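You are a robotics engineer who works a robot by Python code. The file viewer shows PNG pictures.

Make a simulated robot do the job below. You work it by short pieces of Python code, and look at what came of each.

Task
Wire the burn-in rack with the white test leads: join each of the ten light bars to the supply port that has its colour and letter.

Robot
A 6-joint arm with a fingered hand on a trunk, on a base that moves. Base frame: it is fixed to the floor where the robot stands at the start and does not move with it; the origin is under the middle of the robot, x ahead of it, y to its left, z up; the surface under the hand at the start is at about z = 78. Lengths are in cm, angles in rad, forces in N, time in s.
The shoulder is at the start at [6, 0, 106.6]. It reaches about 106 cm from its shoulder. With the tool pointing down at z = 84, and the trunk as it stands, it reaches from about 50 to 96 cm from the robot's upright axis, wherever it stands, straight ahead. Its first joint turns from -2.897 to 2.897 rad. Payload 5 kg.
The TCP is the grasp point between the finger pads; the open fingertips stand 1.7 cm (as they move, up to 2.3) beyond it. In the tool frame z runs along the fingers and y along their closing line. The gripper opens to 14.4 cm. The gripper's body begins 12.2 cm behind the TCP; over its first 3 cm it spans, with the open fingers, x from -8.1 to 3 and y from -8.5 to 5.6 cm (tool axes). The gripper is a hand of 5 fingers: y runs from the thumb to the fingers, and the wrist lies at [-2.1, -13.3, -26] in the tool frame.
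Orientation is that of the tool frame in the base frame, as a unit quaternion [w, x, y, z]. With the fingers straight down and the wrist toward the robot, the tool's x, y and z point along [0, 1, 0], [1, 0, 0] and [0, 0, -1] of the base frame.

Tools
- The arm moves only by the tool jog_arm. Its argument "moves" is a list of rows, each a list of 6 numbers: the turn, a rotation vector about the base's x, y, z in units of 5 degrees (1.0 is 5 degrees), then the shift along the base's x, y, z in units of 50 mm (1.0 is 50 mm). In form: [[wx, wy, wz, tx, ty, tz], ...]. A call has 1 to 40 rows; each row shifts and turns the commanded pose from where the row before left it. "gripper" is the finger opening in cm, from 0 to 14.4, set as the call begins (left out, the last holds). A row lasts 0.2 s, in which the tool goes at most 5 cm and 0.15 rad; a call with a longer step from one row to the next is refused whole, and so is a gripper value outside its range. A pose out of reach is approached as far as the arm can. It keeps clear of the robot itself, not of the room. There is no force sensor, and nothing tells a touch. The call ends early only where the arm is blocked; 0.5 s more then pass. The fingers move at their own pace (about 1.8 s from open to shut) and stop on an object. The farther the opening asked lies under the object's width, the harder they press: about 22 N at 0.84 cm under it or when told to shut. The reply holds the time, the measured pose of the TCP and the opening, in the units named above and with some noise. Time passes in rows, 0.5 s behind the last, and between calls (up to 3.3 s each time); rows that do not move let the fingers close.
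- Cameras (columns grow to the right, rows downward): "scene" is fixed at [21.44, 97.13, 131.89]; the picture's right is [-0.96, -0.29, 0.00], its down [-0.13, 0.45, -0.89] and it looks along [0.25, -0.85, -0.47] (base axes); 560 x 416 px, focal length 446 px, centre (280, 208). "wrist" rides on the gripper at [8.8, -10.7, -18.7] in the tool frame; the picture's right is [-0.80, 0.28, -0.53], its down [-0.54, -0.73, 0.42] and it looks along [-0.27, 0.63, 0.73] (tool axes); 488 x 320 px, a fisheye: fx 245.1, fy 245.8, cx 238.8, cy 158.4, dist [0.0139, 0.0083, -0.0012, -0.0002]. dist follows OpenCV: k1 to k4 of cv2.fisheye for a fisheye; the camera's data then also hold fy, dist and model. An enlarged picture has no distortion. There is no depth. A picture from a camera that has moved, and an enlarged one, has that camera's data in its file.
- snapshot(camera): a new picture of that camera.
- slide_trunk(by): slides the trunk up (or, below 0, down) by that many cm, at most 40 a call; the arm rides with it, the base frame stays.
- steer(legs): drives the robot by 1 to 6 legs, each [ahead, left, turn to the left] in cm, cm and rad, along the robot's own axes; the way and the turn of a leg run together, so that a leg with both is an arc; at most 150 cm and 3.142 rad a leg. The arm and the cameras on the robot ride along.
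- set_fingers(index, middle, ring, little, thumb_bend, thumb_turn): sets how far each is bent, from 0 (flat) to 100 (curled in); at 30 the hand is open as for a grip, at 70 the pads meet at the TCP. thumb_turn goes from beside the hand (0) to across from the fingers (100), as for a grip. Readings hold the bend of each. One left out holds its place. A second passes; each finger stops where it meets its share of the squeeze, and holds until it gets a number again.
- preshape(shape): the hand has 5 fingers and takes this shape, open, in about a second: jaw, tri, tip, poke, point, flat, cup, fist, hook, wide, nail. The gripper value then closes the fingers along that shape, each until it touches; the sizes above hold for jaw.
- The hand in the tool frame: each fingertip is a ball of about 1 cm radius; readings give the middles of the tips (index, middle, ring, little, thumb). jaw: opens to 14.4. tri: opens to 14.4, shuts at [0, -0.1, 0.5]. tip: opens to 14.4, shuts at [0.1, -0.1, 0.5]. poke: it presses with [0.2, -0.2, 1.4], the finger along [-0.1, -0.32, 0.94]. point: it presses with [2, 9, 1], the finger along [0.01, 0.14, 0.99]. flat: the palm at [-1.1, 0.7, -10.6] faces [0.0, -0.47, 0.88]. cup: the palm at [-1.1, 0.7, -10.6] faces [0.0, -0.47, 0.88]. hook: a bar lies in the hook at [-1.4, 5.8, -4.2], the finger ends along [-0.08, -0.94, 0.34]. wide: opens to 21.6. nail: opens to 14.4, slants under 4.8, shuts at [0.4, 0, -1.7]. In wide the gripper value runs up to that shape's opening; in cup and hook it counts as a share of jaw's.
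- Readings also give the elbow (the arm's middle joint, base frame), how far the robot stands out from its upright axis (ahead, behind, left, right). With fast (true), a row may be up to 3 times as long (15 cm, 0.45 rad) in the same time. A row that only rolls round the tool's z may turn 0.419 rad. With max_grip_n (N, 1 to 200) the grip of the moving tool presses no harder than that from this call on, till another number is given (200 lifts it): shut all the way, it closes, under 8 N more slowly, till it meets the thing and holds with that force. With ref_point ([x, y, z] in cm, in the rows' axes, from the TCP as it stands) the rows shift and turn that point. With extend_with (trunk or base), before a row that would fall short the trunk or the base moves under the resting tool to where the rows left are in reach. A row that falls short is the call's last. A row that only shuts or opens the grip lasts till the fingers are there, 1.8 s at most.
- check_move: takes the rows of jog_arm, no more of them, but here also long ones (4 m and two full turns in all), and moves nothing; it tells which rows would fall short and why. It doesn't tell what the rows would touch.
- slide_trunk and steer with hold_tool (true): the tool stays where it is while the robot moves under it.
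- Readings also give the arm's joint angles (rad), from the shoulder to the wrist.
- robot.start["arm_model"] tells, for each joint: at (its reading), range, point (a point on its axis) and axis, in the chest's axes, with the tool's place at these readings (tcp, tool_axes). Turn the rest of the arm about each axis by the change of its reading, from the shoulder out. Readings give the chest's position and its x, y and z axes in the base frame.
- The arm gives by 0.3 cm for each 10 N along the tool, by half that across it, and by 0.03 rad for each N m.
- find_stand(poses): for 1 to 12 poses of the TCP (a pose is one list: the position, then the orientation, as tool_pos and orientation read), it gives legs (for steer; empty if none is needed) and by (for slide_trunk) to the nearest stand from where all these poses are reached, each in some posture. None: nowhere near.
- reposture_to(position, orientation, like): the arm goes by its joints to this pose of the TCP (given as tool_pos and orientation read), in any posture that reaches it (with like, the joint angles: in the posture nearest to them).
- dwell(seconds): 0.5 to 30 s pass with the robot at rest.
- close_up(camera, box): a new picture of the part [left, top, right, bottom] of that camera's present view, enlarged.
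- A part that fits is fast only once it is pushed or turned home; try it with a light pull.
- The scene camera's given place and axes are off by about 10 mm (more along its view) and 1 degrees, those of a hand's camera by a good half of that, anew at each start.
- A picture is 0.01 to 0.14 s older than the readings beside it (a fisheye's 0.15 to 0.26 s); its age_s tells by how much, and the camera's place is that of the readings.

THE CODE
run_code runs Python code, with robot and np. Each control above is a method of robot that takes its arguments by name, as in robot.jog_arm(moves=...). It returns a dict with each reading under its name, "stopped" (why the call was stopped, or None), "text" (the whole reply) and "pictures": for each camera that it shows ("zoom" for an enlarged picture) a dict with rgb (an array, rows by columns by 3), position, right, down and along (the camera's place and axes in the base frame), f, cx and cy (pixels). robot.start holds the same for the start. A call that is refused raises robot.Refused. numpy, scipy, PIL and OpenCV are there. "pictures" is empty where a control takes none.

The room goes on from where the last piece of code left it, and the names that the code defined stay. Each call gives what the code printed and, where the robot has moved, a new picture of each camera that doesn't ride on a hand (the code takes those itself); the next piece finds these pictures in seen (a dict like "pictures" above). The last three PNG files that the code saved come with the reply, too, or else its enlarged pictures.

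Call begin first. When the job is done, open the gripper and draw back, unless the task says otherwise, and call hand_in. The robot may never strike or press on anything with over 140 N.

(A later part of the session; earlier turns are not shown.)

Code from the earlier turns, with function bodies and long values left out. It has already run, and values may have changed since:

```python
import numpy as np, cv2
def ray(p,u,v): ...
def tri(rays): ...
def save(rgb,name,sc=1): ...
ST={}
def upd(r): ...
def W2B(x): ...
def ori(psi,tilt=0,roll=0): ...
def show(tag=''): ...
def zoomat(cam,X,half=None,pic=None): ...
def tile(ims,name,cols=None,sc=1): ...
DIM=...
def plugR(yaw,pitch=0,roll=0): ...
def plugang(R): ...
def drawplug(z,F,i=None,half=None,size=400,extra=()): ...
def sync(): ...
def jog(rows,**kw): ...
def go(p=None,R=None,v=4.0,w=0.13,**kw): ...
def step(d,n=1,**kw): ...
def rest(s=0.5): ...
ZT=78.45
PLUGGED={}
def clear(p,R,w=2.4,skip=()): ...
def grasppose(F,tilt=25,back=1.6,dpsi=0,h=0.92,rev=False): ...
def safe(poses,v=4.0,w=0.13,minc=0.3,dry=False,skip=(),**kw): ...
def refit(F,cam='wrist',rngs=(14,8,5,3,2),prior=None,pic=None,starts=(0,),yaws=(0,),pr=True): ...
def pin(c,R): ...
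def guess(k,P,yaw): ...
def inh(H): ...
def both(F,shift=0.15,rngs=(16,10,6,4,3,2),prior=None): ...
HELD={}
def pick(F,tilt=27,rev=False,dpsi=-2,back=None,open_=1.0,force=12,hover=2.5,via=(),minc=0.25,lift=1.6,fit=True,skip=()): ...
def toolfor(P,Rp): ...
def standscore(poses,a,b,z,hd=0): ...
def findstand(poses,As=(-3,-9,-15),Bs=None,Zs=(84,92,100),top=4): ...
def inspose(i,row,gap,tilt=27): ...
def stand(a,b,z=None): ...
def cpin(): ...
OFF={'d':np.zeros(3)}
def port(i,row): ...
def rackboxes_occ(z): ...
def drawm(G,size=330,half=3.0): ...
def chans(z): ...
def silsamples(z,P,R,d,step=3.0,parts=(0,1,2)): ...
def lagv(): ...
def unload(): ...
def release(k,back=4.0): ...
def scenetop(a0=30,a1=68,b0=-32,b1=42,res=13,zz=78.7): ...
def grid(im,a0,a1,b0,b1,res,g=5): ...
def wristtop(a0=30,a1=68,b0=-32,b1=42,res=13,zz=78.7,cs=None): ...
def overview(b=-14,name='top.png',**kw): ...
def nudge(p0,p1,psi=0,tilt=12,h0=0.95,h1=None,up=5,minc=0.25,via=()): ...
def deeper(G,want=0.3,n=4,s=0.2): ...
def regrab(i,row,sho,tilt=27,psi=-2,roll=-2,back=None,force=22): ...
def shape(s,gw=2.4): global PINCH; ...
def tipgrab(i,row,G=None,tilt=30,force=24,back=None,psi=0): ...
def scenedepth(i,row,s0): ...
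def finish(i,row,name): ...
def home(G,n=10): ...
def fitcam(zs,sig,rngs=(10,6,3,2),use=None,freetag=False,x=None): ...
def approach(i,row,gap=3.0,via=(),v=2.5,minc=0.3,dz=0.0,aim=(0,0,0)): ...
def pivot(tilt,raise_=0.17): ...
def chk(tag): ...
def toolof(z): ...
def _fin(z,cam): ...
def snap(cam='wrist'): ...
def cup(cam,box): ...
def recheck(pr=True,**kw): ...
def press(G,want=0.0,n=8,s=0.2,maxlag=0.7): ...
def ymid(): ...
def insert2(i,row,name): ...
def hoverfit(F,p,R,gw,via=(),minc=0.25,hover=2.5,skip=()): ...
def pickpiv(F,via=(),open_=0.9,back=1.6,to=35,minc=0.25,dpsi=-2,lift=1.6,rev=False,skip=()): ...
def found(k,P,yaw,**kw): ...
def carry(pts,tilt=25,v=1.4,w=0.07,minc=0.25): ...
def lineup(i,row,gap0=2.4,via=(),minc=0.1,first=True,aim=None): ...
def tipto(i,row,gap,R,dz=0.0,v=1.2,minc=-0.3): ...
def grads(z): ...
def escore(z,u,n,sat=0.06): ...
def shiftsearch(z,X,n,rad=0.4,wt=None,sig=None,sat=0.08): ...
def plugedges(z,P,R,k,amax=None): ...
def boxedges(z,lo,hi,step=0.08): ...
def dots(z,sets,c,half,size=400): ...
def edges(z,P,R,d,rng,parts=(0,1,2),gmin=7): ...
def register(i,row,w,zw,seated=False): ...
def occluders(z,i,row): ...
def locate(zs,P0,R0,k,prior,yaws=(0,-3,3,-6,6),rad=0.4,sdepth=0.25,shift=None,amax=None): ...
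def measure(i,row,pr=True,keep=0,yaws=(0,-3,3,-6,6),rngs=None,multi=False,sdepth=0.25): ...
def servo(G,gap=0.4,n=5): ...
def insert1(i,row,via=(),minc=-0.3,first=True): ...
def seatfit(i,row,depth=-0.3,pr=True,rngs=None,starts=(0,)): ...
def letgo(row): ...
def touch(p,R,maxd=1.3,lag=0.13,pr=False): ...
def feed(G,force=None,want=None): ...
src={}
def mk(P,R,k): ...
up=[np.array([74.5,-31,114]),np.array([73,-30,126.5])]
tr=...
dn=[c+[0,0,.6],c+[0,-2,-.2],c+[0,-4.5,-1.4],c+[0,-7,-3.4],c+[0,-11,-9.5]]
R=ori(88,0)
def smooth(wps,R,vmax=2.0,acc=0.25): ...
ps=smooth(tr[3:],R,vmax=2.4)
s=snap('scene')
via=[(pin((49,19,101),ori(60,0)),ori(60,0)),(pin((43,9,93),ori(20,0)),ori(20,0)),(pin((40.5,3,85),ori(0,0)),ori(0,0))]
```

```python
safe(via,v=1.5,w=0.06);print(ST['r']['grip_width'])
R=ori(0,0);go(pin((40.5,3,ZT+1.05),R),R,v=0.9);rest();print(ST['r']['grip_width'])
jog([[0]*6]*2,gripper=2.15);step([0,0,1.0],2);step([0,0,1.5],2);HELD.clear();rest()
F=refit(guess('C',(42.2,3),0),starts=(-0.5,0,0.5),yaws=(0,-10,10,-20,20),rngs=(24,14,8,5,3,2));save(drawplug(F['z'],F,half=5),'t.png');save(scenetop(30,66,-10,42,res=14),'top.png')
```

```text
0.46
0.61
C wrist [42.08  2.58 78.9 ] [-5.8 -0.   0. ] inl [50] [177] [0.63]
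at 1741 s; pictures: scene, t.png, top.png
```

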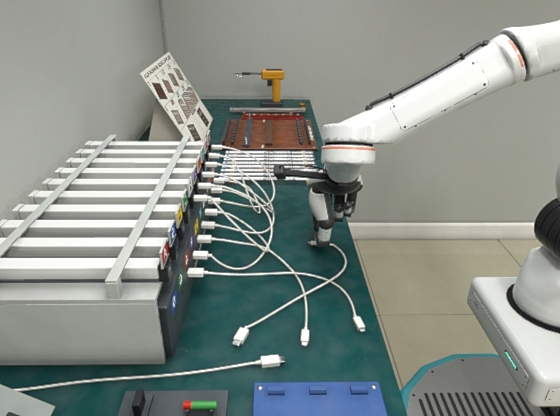

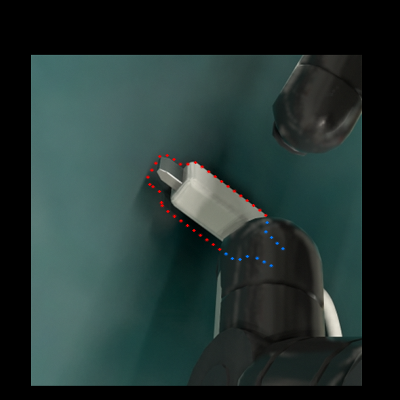

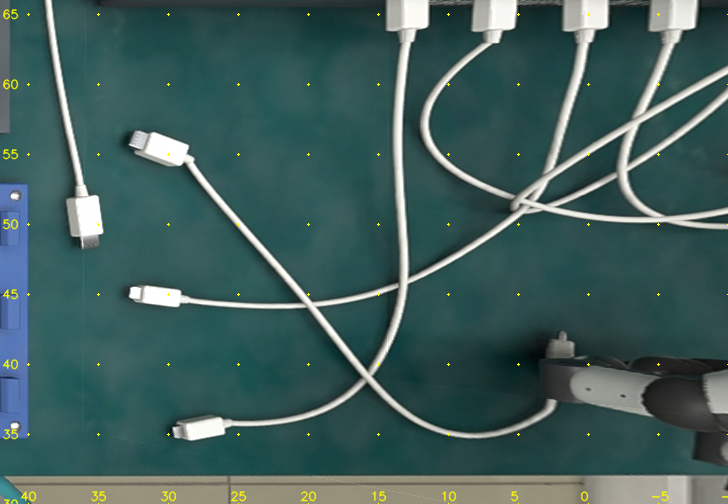

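```python
R=ori(0,0);go(pin((37.5,4.5,85),R),R,v=1.5);rest()
z1=zoomat('wrist',[41,2.6,79],half=36);z2=zoomat('scene',[41,2.6,79]);z1['occ']=[];z2['occ']=[]
ims=[]
for rl in(0,90):
    Fq=mk([42.1,2.6,78.45+(0.45 if rl==0 else 0.625)],plugR(-5,0,rl),'C');ims+=[drawplug(z1,Fq,half=3.5),drawplug(z2,Fq,half=3.5)]
tile(ims,'t.png',4)
```

```text
at 1743 s; pictures: scene, t.png
```

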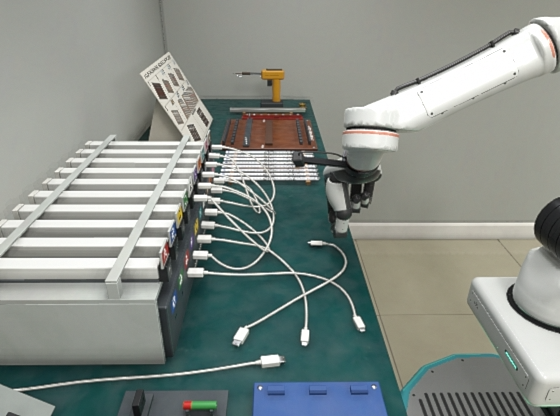

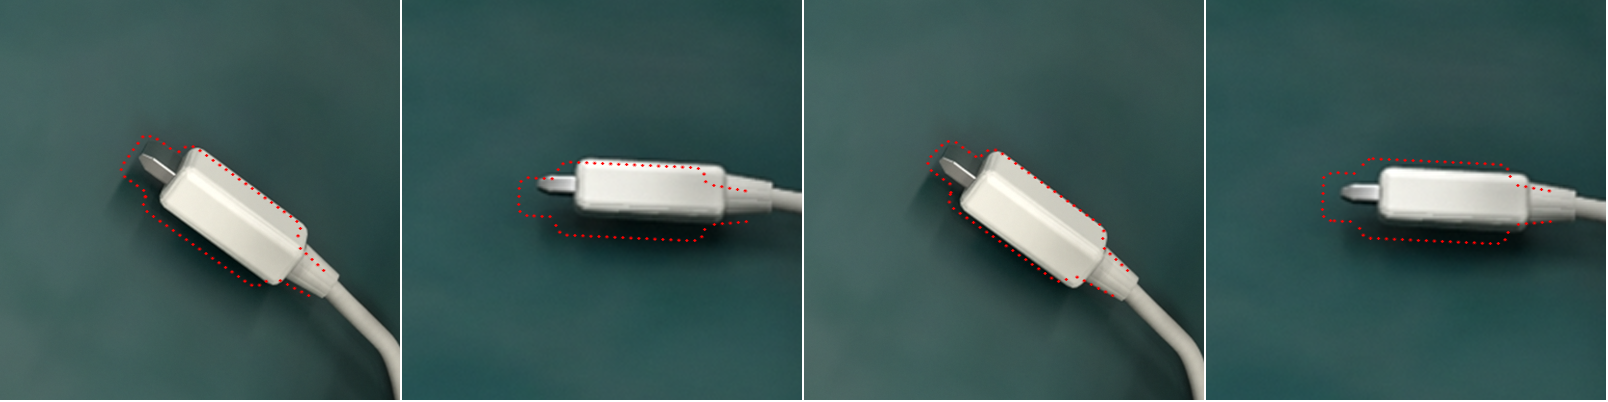

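```python
safe([(pin((44,12,96),ori(20,15)),ori(20,15))],gripper=2.5)
F=found('A',(56,31.8),72,yaws=(0,-8,8));save(drawplug(F['z'],F,half=4),'t.png')
p,R=grasppose(F,26,back=1.55,h=0.75,dpsi=-2);print(clear(p,R,2.5))
findstand([(p,R),(pin((55,28,85),ori(40,25)),ori(40,25)),inspose(1,'A',0)],As=(-3,-8,-13),Bs=(0,7,14,21,28),Zs=(80,84,88,92),top=6);print(standscore([(p,R),(pin((55,28,85),ori(40,25)),ori(40,25))],-13,14,88))
```

```text
A scene [55.8  32.04 78.95] [69.3  0.   0. ] inl [154] [187] [0.73]
(1.28, 'table')
  stand -13 0 80 [0.57 0.76 0.54]
  stand -8 0 80 [0.56 0.66 0.55]
  stand -3 0 80 [0.55 0.53 0.57]
  stand -13 0 84 [0.49 0.76 0.46]
  stand -3 0 84 [0.49 0.48 0.49]
  stand -13 7 80 [0.48 0.71 0.46]
(np.float64(0.22438896755043986), 0.5584175147765786, np.float64(0.1872746845253133))
at 1744 s; pictures: scene, t.png
```

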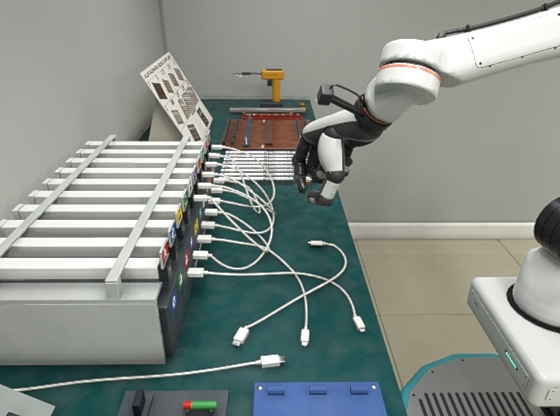

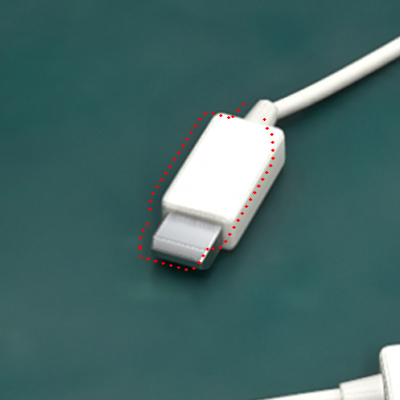

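```python
stand(-13,0,81)
G=pick(F,tilt=26,dpsi=-2,open_=0.9,via=[(pin((52,27,94),ori(55,26)),ori(55,26))]);save(drawplug(G['z'],G),'t.png');show()
```

```text
chest [-13.    0.   81.2]
 t 1749.2 p [44.06 12.28 94.17] ang [20.2 14.9  0. ] w 2.43 J [-0.51 -0.04  1.66 -1.21  1.71  1.37] stop None
A wrist [55.97 31.93 78.95] [69.3 -0.   0. ] inl [141] [221] [0.22]
touch (h,lag) [(0.76, 0.02), (0.74, 0.11), (0.78, 0.26)]
in hand [ 1.57  0.05 -0.24] [  4.8 -25.9   1.2] inl [144] w 1.16
 t 1760.6 p [55.71 30.61 78.92] ang [67.3 26.2  0.3] w 1.16 J [-0.47  0.23  1.77 -0.68  0.54  1.3 ] stop None
at 1761 s; pictures: scene, t.png
```

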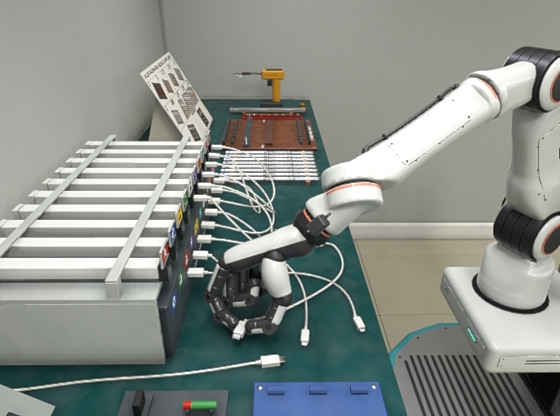

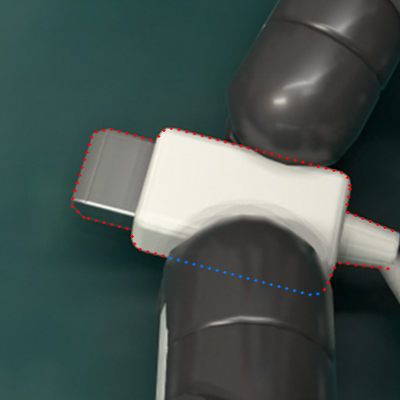

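```python
pts=[((55.3,29,83.5),50),((55.5,26.3,85.3),10)]
print(safe([(pin(c,ori(ps,25)),ori(ps,25)) for c,ps in pts]+[inspose(1,'A',0)],dry=True))
G=carry(pts,tilt=25,v=1.0,w=0.05);G=measure(1,'A');tile(drawm(G,280,2.4),'t.png',4)
```

```text
((0.25, 'A2'), 0.8, np.float64(0.66))
in hand [ 1.6  -0.01 -0.35] [  3.6 -25.7   0.8] inl [146] w 1.13
tip [-7.58  1.6   1.3 ] ang [13. -2. -1.] sc (0.87, 0.9) [104, 75] reg 531 [-0.06  0.06  0.01] hand [ 1.6   0.06 -0.24] w 1.13
at 1766 s; pictures: scene, t.png
```

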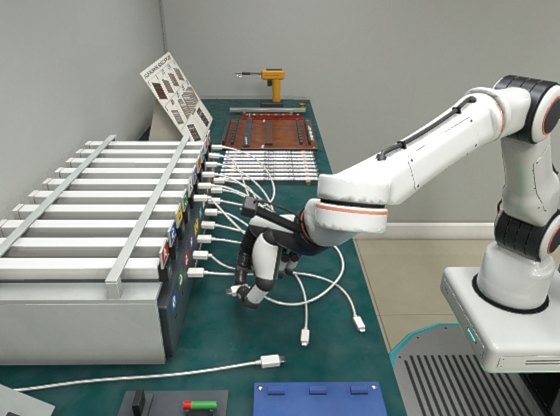

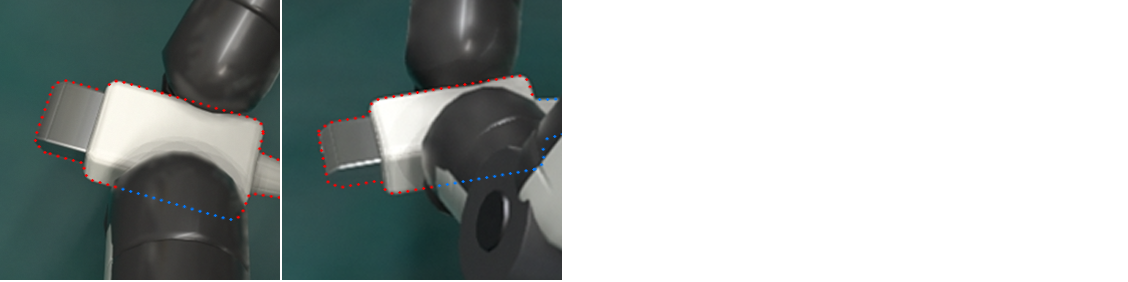

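```python
t='''
def lineup2(i,row,minc=-0.3):
    k=row;HELD['R0']=HELD['H'][1].copy();e=inh(HELD['H'])[1];t=-e[1];t2=t+(1 if t>15 else 2)
    if 15<t2<24: t2=min(24,t+(5 if row=='C' else 2.5))
    R=ori(float(np.clip(-e[0]+1.5,-2,5)),float(min(t2,30)),float(np.clip(-e[2]*0.7,-4,8)))
    tip=HELD['H'][0]+HELD['H'][1]@[DIM[k][4],0,0];p=port(i,row)-OFF['d']+[-1.8,0,0.1]-R@tip
    safe([(p,R)],v=1.2,w=0.08,minc=minc);rest()
    G=measure(i,row,keep=0.3);ims=drawm(G,280,2.4);gap=0.4
    for j in range(5):
        if abs(G['tip'][1])<0.06 and abs(G['tip'][2])<0.055 and G['tip'][0]>-gap-0.25: break
        d=np.array([-gap,0,0])-G['tip']
        if np.linalg.norm(d)<0.3: d*=0.7
        H=HELD['H'];pin0=G['pin'];step(d,int(np.linalg.norm(d)/0.7)+1);rest();G=measure(i,row,keep=0.7,yaws=(0,-2,2),sdepth=0.12)
        if abs(G['pin'][2]-pin0[2])>0.1 and G['sc'][1]<0.7:
            HELD['H']=H;G=measure(i,row,keep=2.0,yaws=(0,-2,2),sdepth=0.03)
    tile(ims+drawm(G,280,2.4),'t.png',4);return G
'''
exec(t);open('lib23.py','w').write(t)
G=lineup2(1,'A')
```

```text
tip [-1.69 -0.13 -0.14] ang [ 1.  1. -2.] sc (0.8, 0.88) [109, 71] reg 568 [-0.04 -0.01  0.02] hand [ 1.6   0.07 -0.23] w 1.13
tip [-0.43 -0.    0.02] ang [ 1.  1. -2.] sc (0.81, 0.74) [100, 62] reg 534 [-0.03  0.06 -0.03] hand [ 1.6   0.09 -0.21] w 1.13
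at 1769 s; pictures: scene, t.png
```

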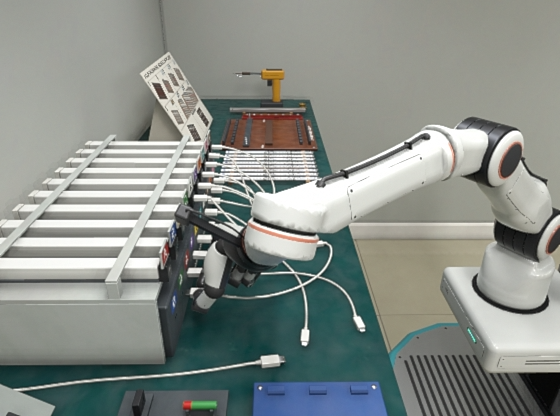

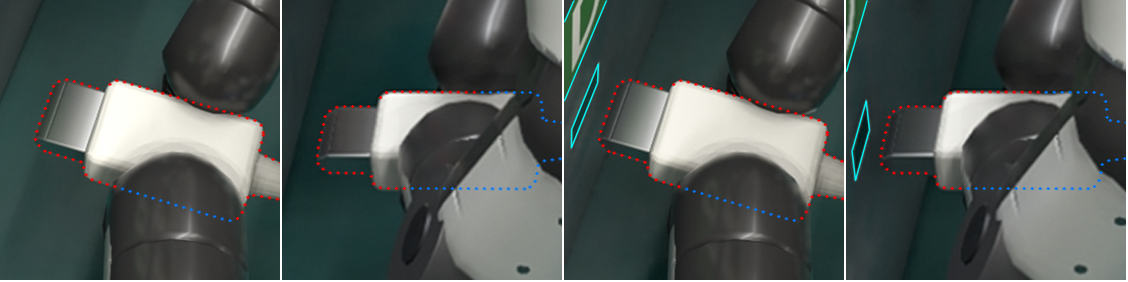

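```python
G=feed(G);tile(drawm(G,280,2.4),'t.png',4)
```

```text
feed (-0.12 tip[0.14 0.   0.01] [ 1.  1. -2.] 1.57 (0.85, 0.84)) (0.01 tip[0.27 0.02 0.  ] [ 2.  1. -2.] 1.52 (0.73, 0.81)) (-0.21 tip[0.4  0.01 0.01] [ 2.  0. -2.] 1.47 (0.81, 0.83)) w 1.04
at 1774 s; pictures: scene, t.png
```

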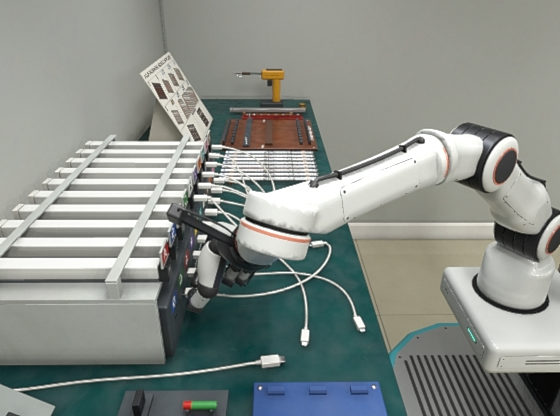

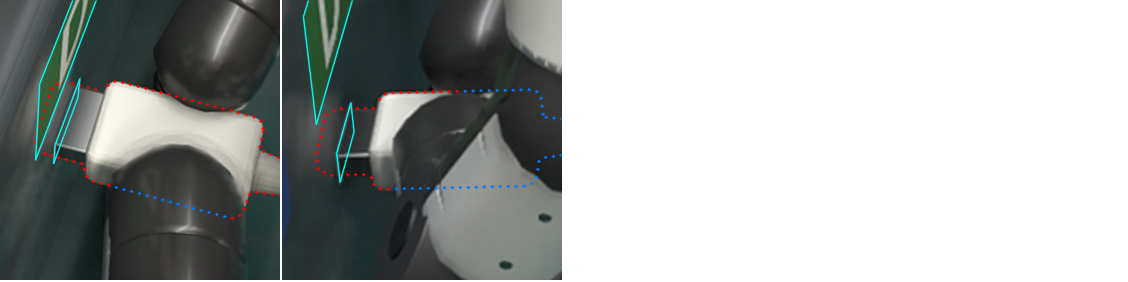

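```python
G=insert2(1,'A','L10')
```

```text
seat: sho -0.51 ang [ 2.8  2.8 -2. ] sc 0.89 [95, 96] reg 708 hand [ 4.68 -0.06 -4.42]
seat: sho -0.49 ang [ 2.9  3.1 -0.1] sc 0.78 [120, 44] reg 531 hand [1.73 0.09 0.05]
push (lag shoulder yaw pitch inl) (-0.00 -0.49 2 1 [62, 42]) (-0.23 -0.43 3 1 [53, 34]) (0.05 -0.03 1 2 [53, 28]) (-0.08 0.03 0 1 [51, 30]) (-0.21 0.03 0 1 [51, 29]) (-0.32 0.04 0 1 [43, 25]) hand [ 1.49 -0.06 -0.  ]
seat: sho 0.01 ang [-0.   1.2 -1.4] sc 0.98 [86, 108] reg 738 hand [ 5.37  0.24 -5.22]
neighbour -0.06 [ 3.6  2.3 -2. ] [82, 105]
at 1799 s; pictures: scene, t.png
```

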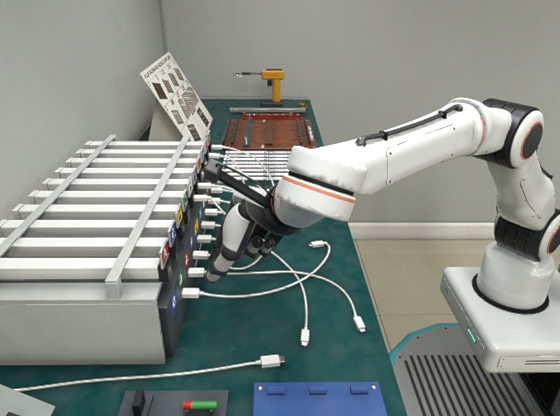

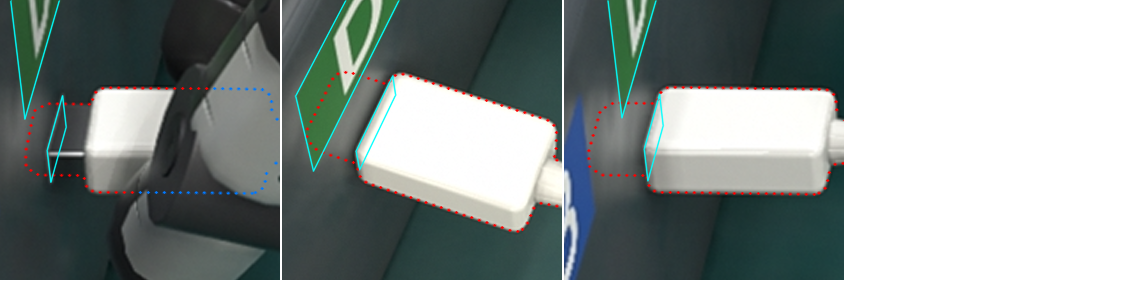

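```python
R=ori(0,28);safe([(pin(port(2,'A')+[-6.5,0,4.5],R),R)],v=2,minc=0.1);rest()
G=seatfit(2,'A',-0.05,starts=(0,-0.3));tile(drawm(G,400,2.2),'t.png',2)
X=port(2,'A')
for back in(1.85,2.3,3.3):
  for tl in(20,30,40):
    print(back,tl,[(ps,clear(pin(X+[-back,0,0.0],ori(ps,tl,-2)),ori(ps,tl,-2),2.3 if back<3 else 1.2,('A2',))) for ps in(-6,0,6)])
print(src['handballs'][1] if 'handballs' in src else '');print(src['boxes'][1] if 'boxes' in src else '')
```

```text
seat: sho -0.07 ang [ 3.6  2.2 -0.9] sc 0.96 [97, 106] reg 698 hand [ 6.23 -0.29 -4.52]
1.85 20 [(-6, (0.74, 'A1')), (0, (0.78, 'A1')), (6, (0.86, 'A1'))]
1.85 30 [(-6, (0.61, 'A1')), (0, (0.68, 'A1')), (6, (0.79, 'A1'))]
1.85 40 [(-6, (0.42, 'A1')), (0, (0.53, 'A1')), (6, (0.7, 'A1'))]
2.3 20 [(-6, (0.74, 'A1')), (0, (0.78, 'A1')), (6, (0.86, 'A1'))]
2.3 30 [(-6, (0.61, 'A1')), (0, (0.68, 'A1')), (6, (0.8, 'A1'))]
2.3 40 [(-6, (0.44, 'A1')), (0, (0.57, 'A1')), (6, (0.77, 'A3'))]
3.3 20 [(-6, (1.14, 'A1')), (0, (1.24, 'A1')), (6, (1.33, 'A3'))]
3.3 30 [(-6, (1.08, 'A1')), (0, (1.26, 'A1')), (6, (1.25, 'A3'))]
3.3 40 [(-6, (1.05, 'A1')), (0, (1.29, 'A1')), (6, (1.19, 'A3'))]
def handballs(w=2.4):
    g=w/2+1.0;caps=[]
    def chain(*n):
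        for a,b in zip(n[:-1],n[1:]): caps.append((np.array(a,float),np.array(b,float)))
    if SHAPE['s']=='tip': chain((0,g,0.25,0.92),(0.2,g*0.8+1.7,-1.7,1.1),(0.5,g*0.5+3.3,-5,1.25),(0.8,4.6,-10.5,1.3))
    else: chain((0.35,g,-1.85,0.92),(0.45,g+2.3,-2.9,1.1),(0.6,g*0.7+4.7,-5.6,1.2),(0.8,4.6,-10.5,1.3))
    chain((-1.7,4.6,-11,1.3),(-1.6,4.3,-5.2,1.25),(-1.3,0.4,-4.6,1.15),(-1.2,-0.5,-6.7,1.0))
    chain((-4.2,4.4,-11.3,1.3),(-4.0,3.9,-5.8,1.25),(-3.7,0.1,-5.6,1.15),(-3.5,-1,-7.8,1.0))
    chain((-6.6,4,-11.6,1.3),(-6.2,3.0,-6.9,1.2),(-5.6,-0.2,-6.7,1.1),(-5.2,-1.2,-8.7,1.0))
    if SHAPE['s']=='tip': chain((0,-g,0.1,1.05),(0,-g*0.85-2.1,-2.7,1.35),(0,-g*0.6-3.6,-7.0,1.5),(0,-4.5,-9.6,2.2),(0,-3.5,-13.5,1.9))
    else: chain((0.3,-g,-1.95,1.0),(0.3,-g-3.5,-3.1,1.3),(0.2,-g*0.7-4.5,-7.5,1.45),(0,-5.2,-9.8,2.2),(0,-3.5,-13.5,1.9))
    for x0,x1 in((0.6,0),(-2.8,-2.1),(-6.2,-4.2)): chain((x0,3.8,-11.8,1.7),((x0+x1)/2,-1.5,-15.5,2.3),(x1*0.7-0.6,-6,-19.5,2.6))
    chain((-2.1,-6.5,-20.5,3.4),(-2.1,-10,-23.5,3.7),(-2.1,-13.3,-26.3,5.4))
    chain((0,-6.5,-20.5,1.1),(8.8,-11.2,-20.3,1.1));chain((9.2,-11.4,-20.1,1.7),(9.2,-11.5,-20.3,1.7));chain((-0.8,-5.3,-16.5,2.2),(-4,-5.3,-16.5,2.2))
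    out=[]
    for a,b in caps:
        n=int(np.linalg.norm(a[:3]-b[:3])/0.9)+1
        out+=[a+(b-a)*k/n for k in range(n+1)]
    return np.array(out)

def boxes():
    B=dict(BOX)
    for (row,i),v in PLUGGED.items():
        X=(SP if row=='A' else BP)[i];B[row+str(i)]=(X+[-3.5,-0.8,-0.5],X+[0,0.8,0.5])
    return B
at 1801 s; pictures: scene, t.png
```

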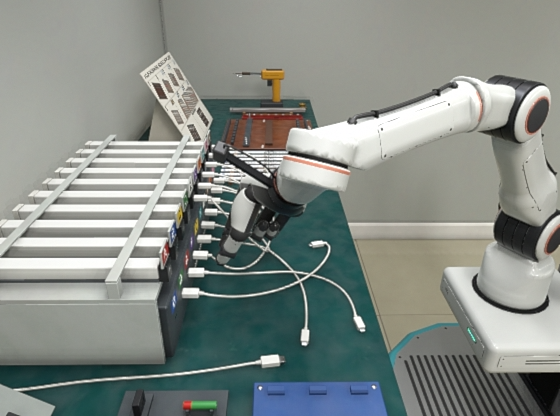

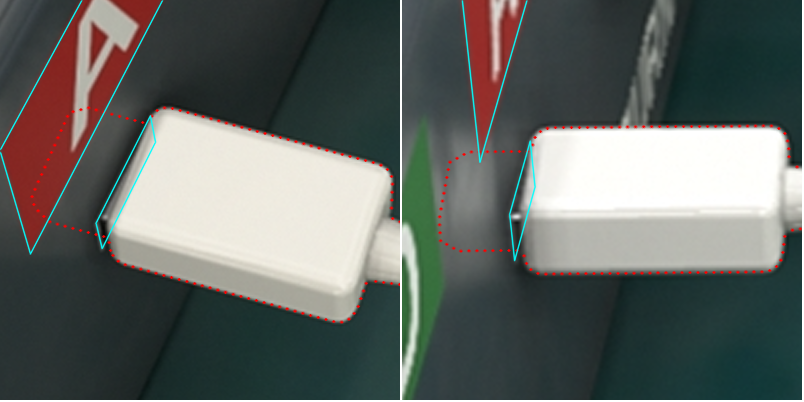

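```python
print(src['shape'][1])
t='''
def repress(i,row,psi=4,tilt=26,n=4):
    name=PLUGGED[(row,i)]
    G,ok=tipgrab(i,row,psi=psi,tilt=tilt)
    if ok:
        G=seatfit(i,row,G['sho'][0],pr=False);G=home(G,n=n);G=finish(i,row,name)
        if i>0 and (row,i-1) in PLUGGED: N=seatfit(i-1,row,0,pr=False);print('left neighbour',N['sho'][0].round(2),N['ang'].round(1),N['inl'])
    return G
'''
exec(t);open('lib23.py','a').write(t)
G=repress(2,'A');tile(drawm(G,400,2.2),'t.png',2)
```

```text
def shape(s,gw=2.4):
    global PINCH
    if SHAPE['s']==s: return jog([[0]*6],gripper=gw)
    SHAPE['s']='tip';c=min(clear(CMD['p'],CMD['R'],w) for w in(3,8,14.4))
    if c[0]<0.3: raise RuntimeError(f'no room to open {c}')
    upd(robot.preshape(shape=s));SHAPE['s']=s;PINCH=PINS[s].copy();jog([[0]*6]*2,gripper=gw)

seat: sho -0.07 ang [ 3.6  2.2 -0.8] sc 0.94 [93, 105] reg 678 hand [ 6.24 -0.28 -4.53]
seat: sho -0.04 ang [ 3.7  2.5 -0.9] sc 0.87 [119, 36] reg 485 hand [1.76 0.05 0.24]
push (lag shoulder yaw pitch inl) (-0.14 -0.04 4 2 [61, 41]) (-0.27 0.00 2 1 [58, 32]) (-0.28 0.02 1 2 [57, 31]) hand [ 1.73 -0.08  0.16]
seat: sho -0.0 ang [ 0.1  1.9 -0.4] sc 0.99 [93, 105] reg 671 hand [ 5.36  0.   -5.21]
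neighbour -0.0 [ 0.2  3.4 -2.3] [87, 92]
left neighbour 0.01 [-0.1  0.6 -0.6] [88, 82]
at 1815 s; pictures: scene, t.png
```

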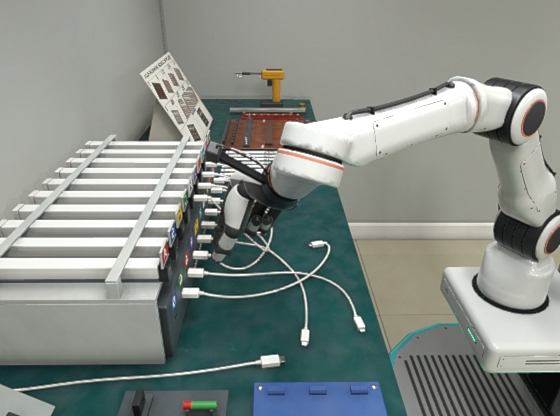

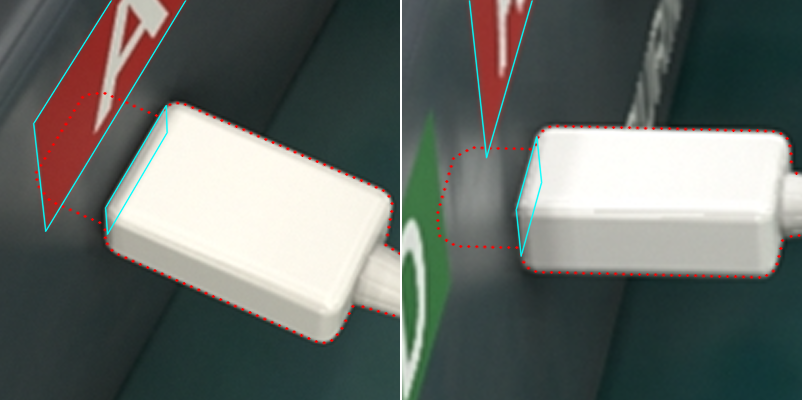

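```python
safe([(pin((48,14,98),ori(0,15)),ori(0,15))]);shape('nail',2.2)
R=ori(-10,0);safe([(pin((38,5,88),R),R)]);rest()
save(scenetop(30,66,-10,42,res=14),'top.png')
z1=zoomat('wrist',[41.5,3,79],half=36);z2=zoomat('scene',[41.5,3,79]);tile([z1['rgb'][:416,:488],z2['rgb'][:416,:488]],'t.png',2)
```

```text
at 1823 s; pictures: scene, top.png, t.png
```

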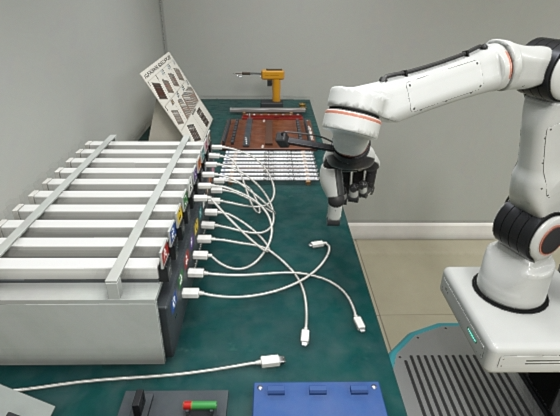

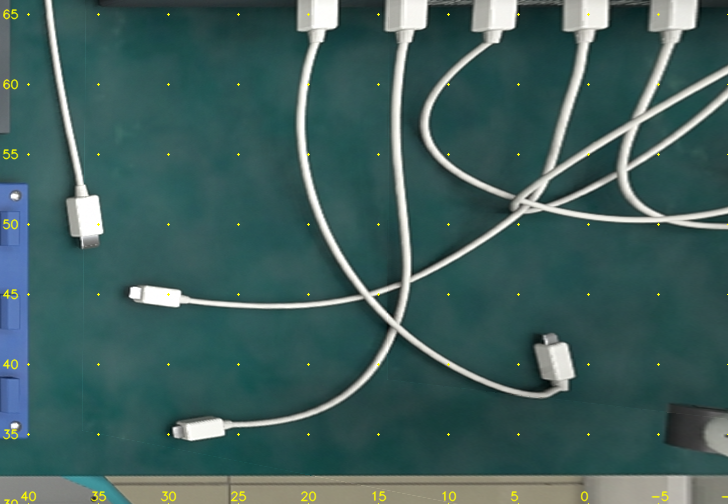

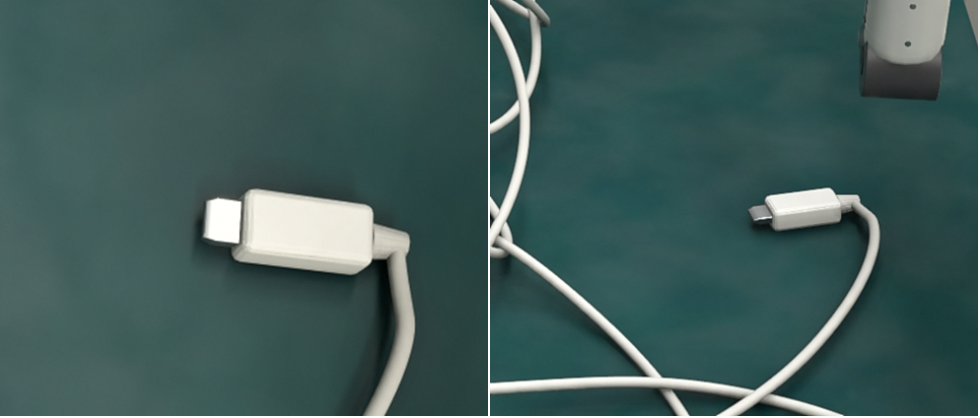

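```python
F=refit(guess('C',(41.7,2.9),10),starts=(-0.5,0,0.5),yaws=(0,-8,8),rngs=(24,14,8,5,3,2))
a=drawplug(F['z'],F,half=3.5)
try:
    B=both(F);print(B['P'],plugang(B['R']),B['inl'])
except Exception as e: print('both',e)
save(a,'t.png')
p,R=grasppose(F,0,back=1.7,h=0.7,dpsi=-2)
R2=ori(12,0);findstand([(p,R),(pin((55.5,14.2,93.5),R2),R2),(pin((63.7,13.7,93),ori(1,2)),ori(1,2))],As=(-11,-15,-19),Bs=(0,7,14,21),Zs=(81,86,92))
```

```text
C wrist [41.87  2.93 78.9 ] [13.4  0.   0. ] inl [119] [142] [0.56]
[41.68  2.93 78.85] [13.5  0.2  1.6] inl [122, 128] [143, 135] [0.51, 0.35] sh [ 0.15  0.09 -0.18 -0.  ] hand [ 3.03 -3.04 -8.82] [23.7  0.2  1.9]
[41.68   2.935 78.851] [13.451  0.238  1.637] [122, 128]
  stand -11 21 81 [0.55 0.51 1.22]
  stand -11 14 81 [0.55 0.5  1.35]
  stand -15 21 92 [0.55 0.5  1.01]
  stand -15 14 92 [0.53 0.49 1.11]
at 1823 s; pictures: t.png
```

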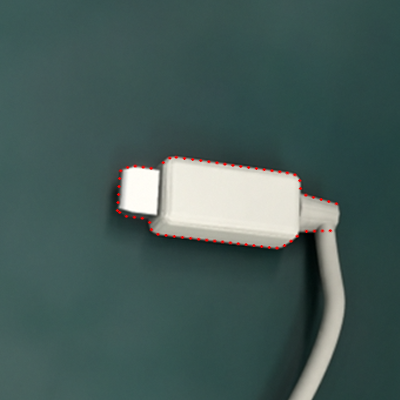

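```python
stand(-11.5,14,83)
G=pickpiv(F,to=0,back=1.8);save(drawplug(G['z'],G),'t.png');show()
```

```text
chest [-11.6  13.7  82.9]
 t 1827.1 p [37.86  4.95 85.95] ang [-10.1   0.1   0.1] w 2.18 J [-0.11 -0.03  1.84 -1.21  1.86  1.35] stop None
C wrist [41.95  3.24 78.9 ] [14.  0.  0.] inl [108] [179] [0.52]
touch (h,lag) [(0.56, 0.09), (0.53, 0.17), (0.66, 0.41)]
in hand [ 1.68 -0.06 -0.14] [ 1.6  0.  -1.1] inl [98] w 0.93
in hand [ 1.67 -0.03 -0.3 ] [ 2.4 -1.3 -0.7] inl [105] w 0.71
 t 1839.2 p [39.67  2.57 78.73] ang [12.1 -0.2  0.1] w 0.71 J [-0.04 -0.06  2.07 -1.09  1.33  1.33] stop None
at 1839 s; pictures: scene, t.png
```

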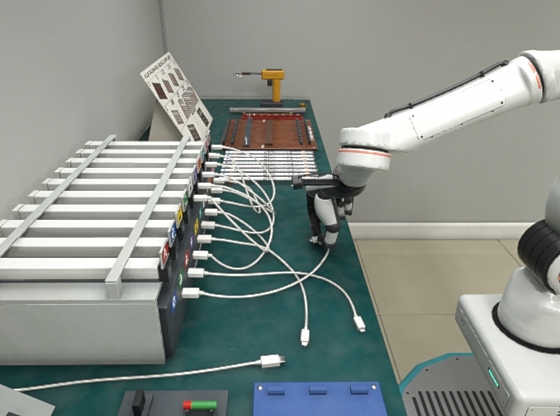

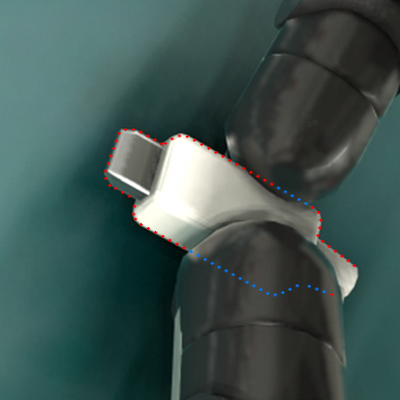

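```python
step([0,0,-1.5],3);rest();jog([[0]*6]*2,gripper=2.15);step([0,0,1.0],2);step([0,0,1.5],2);HELD.clear();rest()
F=refit(F,starts=(-0.5,0,0.5),yaws=(0,-8,8),rngs=(24,14,8,5,3,2))
G=pickpiv(F,to=0,back=1.7);save(drawplug(G['z'],G),'t.png');show()
```

```text
C wrist [41.78  3.03 78.9 ] [15. -0.  0.] inl [121] [178] [0.44]
C wrist [41.87  2.91 78.9 ] [14.9  0.   0. ] inl [110] [177] [0.57]
touch (h,lag) [(0.67, 0.09), (0.67, 0.2), (0.64, 0.28)]
in hand [ 1.83 -0.03 -0.23] [ 3.1 -0.1 -0.8] inl [100] w 0.82
in hand [ 1.8  -0.04 -0.3 ] [ 5.5  0.  -0.6] inl [105] w 0.77
 t 1855.5 p [39.83  2.41 78.86] ang [13.1 -0.1  0.1] w 0.77 J [-0.03 -0.07  2.07 -1.08  1.32  1.31] stop None
at 1856 s; pictures: scene, t.png
```

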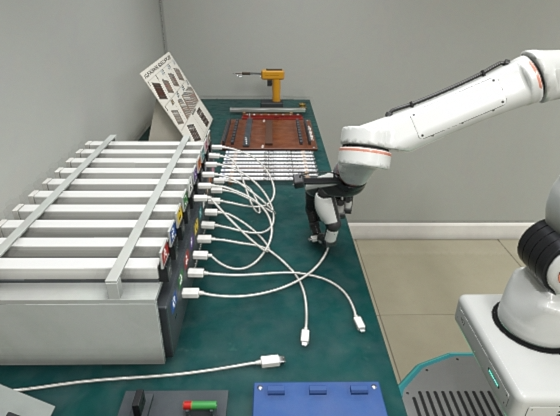

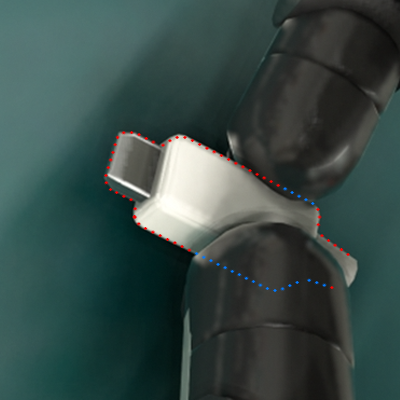

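```python
pts=[((41,7,87),12),((45,13,94.5),10),((55.5,14.2,93.6),8)]
print(safe([(pin(c,ori(ps,0)),ori(ps,0)) for c,ps in pts],dry=True))
G=carry(pts,tilt=0,v=1.2,w=0.05);G=measure(3,'C');a=drawm(G,280,2.4)
if ST['r']['grip_width']>0.6: G=lineup2(3,'C')
```

```text
((4.57, 'table'), 0.57, np.float64(1.44))
in hand [ 1.82 -0.06 -0.32] [ 4.2 -2.3 -0. ] inl [72] w 0.77
tip [-7.83  1.11  0.8 ] ang [14.  1.  1.] sc (0.82, 0.69) [65, 52] reg 453 [-0.3   0.04 -0.09] hand [ 1.93  0.08 -0.07] w 0.77
tip [-1.93 -0.29  0.11] ang [1. 3. 1.] sc (0.8, 0.67) [75, 22] reg 0.94 [-0.39  0.09 -0.1 ] hand [ 1.96  0.09 -0.11] w 0.71
tip [-0.4   0.09  0.1 ] ang [1. 3. 1.] sc (0.79, 0.46) [54, 20] reg 0.94 [-0.33 -0.02 -0.03] hand [ 1.9   0.07 -0.13] w 0.71
tip [-0.29 -0.11 -0.05] ang [0. 2. 1.] sc (0.78, 0.44) [52, 28] reg 0.92 [-0.36 -0.12  0.07] hand [ 1.95  0.12 -0.06] w 0.71
tip [-0.44  0.03 -0.07] ang [1. 1. 0.] sc (0.78, 0.61) [65, 27] reg 0.92 [-0.29 -0.04 -0.03] hand [ 1.88  0.11 -0.09] w 0.72
tip [-0.44 -0.03  0.01] ang [1. 1. 1.] sc (0.8, 0.59) [59, 29] reg 0.85 [-0.36  0.04 -0.07] hand [ 1.89  0.11 -0.07] w 0.72
at 1869 s; pictures: scene, t.png
```

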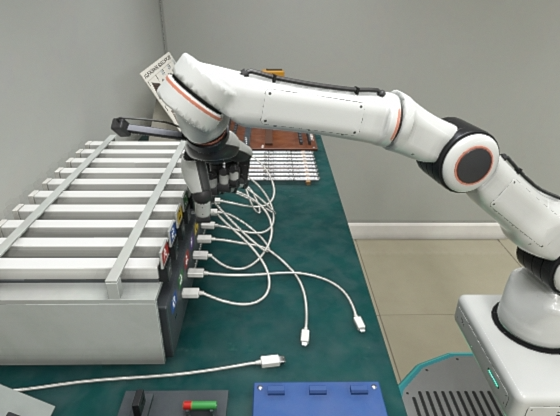

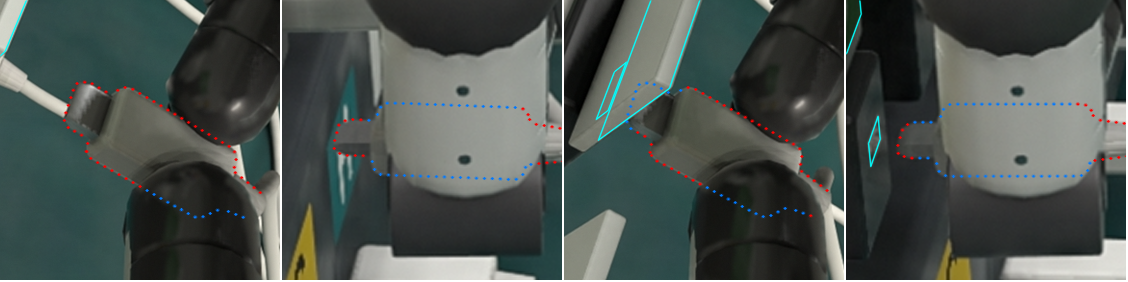

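```python
G=feed(G,force=20);tile(drawm(G,400,2.6),'t.png',4)
```

```text
feed (-0.19 tip[0.12 0.22 0.19] [6. 0. 0.] 1.49 (0.67, 0.48)) (-0.20 tip[0.27 0.03 0.03] [4. 1. 0.] 1.41 (0.65, 0.48)) (-0.27 tip[ 0.34 -0.08 -0.18] [-1.  2.  0.] 1.23 (0.66, 0.5)) w 0.52
at 1876 s; pictures: scene, t.png
```

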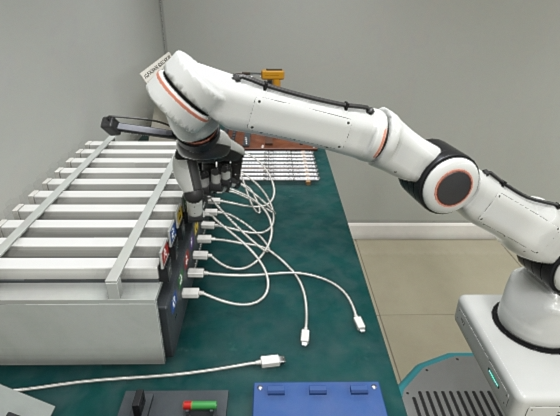

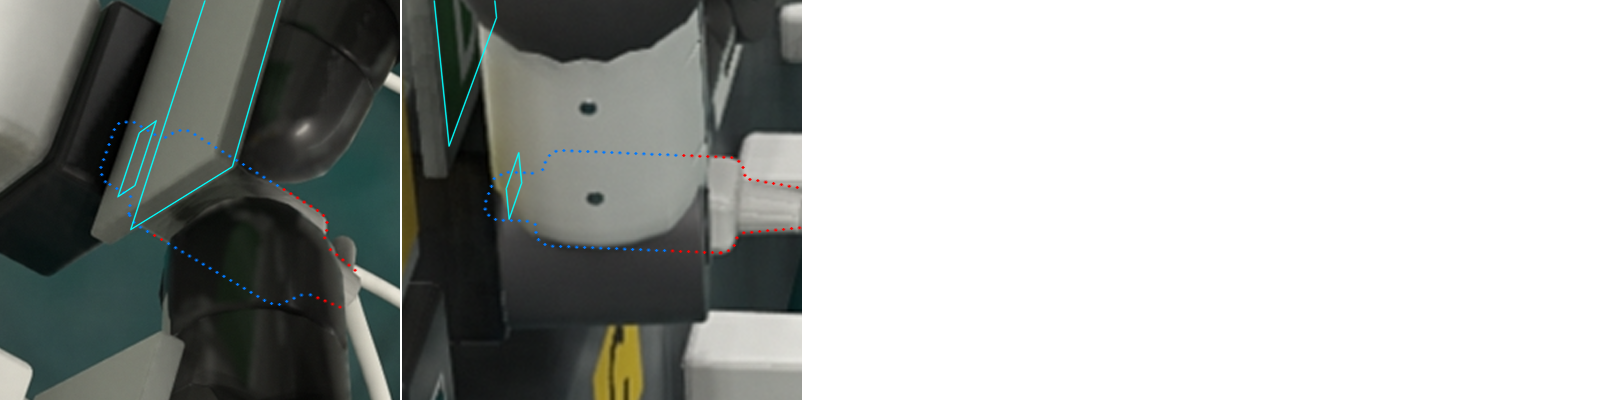

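```python
t='''
def home(G,n=10):
    i,row=G['i'],G['row'];l0=lagv();last=G['sho'][0];hit=0;log=[];tot=np.zeros(2);thr=45 if row=='A' else 30
    for j in range(n):
        good=G['inl'][0]>thr;e=np.clip(np.radians([G['ang'][0],G['ang'][1]-1])*2.0,-0.2,0.2)*good*(np.abs(G['ang'][:2]-[0,1])>1.5)
        e=np.clip(tot+e,-0.5,0.5)-tot;tot+=e;skew=good and abs(G['ang'][0])>5.5
        step([0.05 if skew else (0.25 if last<-0.04 else 0.15),e[0],e[1]],2);rest();lg=lagv()-l0
        G=seatfit(i,row,min(last+0.08,0.0),pr=False,starts=(0,0.25) if last<-0.2 else (0,));last=G['sho'][0]
        log.append(f"({lg[0]:.2f} {last:.2f} {G['ang'][0]:.0f} {G['ang'][1]:.0f} {G['inl']})");hit=hit+1 if (last>-0.025 and lg[0]<-0.15) else 0
        if hit>=2 or lg[0]<-0.65 or (good and G['pin'][0]<1.0) or (G['inl'][0]<20 and lg[0]<-0.4): break
    print('push (lag shoulder yaw pitch inl)',*log,'hand',G['pin'].round(2));return G
'''
exec(t);open('lib23.py','a').write(t)
G=insert2(3,'C','L10')
```

```text
seat: sho -0.31 ang [ 1.8  6.5 -1.1] sc 0.84 [74, 85] reg 700 hand [ 4.02  0.02 -5.04]
seat: sho -0.3 ang [ 1.5  5.5 -0.6] sc 0.82 [81, 31] reg 515 hand [ 1.76  0.29 -0.09]
push (lag shoulder yaw pitch inl) (0.04 -0.17 12 -4 [13, 11]) (0.04 -0.53 -2 3 [7, 13]) (-0.07 -0.41 -7 1 [10, 9]) (0.06 -0.46 5 -4 [7, 13]) (-0.23 -0.34 6 -3 [11, 10]) (-0.44 -0.31 6 -3 [8, 6]) hand [ 0.74 -0.09  0.02]
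seat: sho -0.33 ang [-3.5  2.9  0.2] sc 0.28 [15, 13] reg 727 hand [ 4.38  0.41 -5.66]
neighbour -0.0 [ 1.4 -0.4 -2.3] [74, 63]
at 1904 s; pictures: scene, t.png
```

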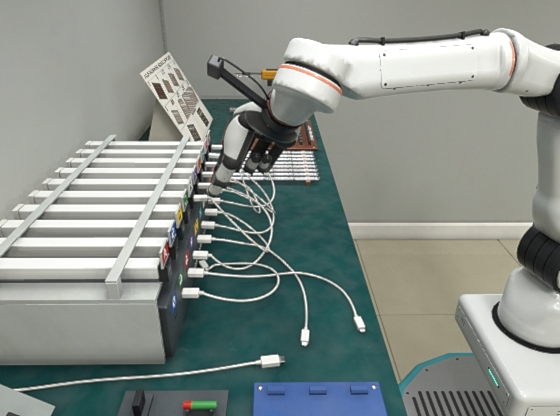

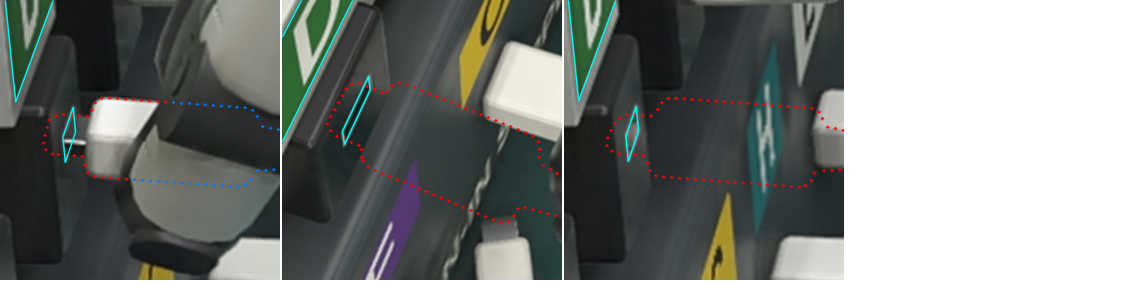

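```python
PLUGGED.pop(('C',3),None)
R=ori(0,10);safe([(pin((52,15,99),R),R)]);rest()
z1=zoomat('wrist',[60,15,80],half=55);z2=zoomat('scene',[60,16,80]);tile([z1['rgb'][:416,:488],z2['rgb'][:416,:488]],'t.png',2)
save(scenetop(30,66,-10,42,res=14),'top.png')
```

```text
at 1906 s; pictures: scene, t.png, top.png
```

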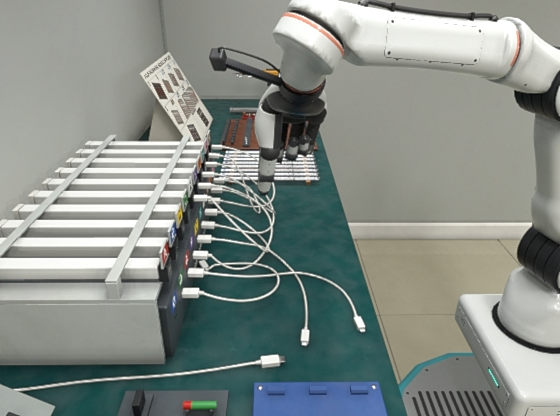

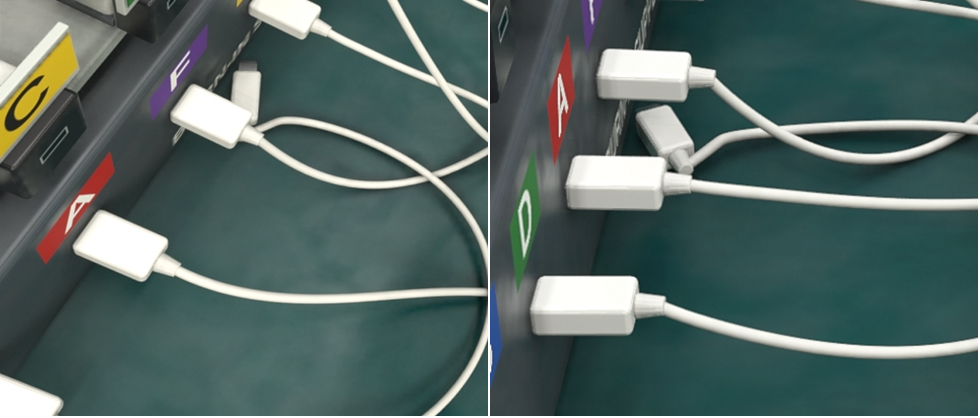

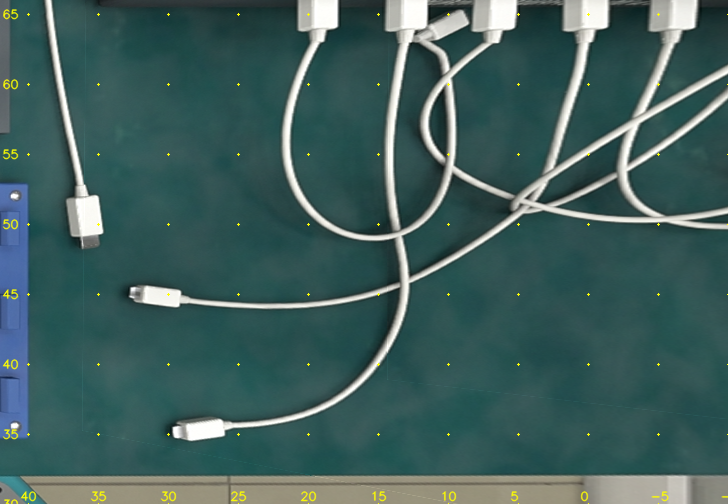

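```python
from scipy.interpolate import splprep,splev
def dens(pts,n=200):
    t,u=splprep(np.array(pts,float).T,s=0,k=min(3,len(pts)-1));return np.array(splev(np.linspace(0,1,n),t)).T
def curve3(za,pa,zb,pb):
    A=dens(pa,14);B=dens(pb,300);rb=[ray(zb,*q) for q in B]
    for q in A:
        ra=ray(za,*q);res=[tri([ra,r]) for r in rb];e=np.array([r[1][0] for r in res])
        ks=[k for k in range(1,len(e)-1) if e[k]<=e[k-1] and e[k]<=e[k+1] and e[k]<0.06]
        print(q.round(0),[res[k][0].round(1) for k in ks])
Dw=[(258,128),(275,122),(300,121),(330,128),(360,139),(400,158),(435,178),(465,210),(485,250),(490,300),(480,350),(455,390),(428,415)]
Ds=[(200,165),(215,150),(235,137),(280,132),(330,129),(400,127),(460,127),(488,128)]
Fw=[(262,143),(290,165),(330,181),(380,185),(430,177),(488,152)];Fs=[(225,85),(260,115),(300,138),(350,155),(400,159),(450,147),(488,120)]
print('D');curve3(z2,Ds,z1,Dw);print('F');curve3(z2,Fs,z1,Fw)
z3=zoomat('scene',[52,16,81]);z4=zoomat('wrist',[54,14,81],half=60);save(z3['rgb'],'s.png',1);save(z4['rgb'],'w.png',1)
```

```text
D
[200. 165.] []
[216. 149.] [array([62.7, 11.4, 78.9])]
[236. 137.] [array([62.1, 10.9, 79.1])]
[258. 132.] [array([61.4, 10.6, 79. ])]
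[282. 132.] [array([60.6, 10.3, 78.8])]
[305. 131.] [array([59.8, 10.1, 78.8])]
[327. 129.] [array([59.1, 10.1, 78.8])]
[350. 128.] [array([58.3, 10. , 78.8])]
[373. 127.] [array([57.6, 10. , 78.8])]
[396. 127.] [array([56.8, 10. , 78.8])]
[419. 127.] [array([56. , 10.1, 78.9])]
[442. 127.] [array([55.2, 10.1, 78.9])]
[465. 127.] [array([54.5, 10.2, 79. ])]
[488. 128.] [array([53.7, 10.5, 79.1])]
F
[225.  85.] [array([61.9, 13.7, 83. ])]
[241. 101.] [array([61.4, 13.6, 82.4])]
[259. 114.] [array([60.8, 13.6, 81.8])]
[278. 127.] [array([60.3, 13.5, 81.2])]
[298. 137.] [array([59.7, 13.3, 80.7])]
[319. 146.] [array([59.1, 13.1, 80.2])]
[341. 153.] [array([58.4, 12.8, 79.7])]
[363. 157.] [array([57.7, 12.4, 79.3])]
[385. 159.] [array([57. , 12. , 78.9])]
[408. 158.] [array([56.3, 11.5, 78.6])]
[430. 154.] [array([55.6, 11. , 78.4])]
[451. 146.] [array([54.9, 10.5, 78.4])]
[471. 135.] [array([54.3, 10. , 78.5])]
[488. 120.] [array([53.7,  9.5, 78.7])]
at 1906 s; pictures: s.png, w.png
```

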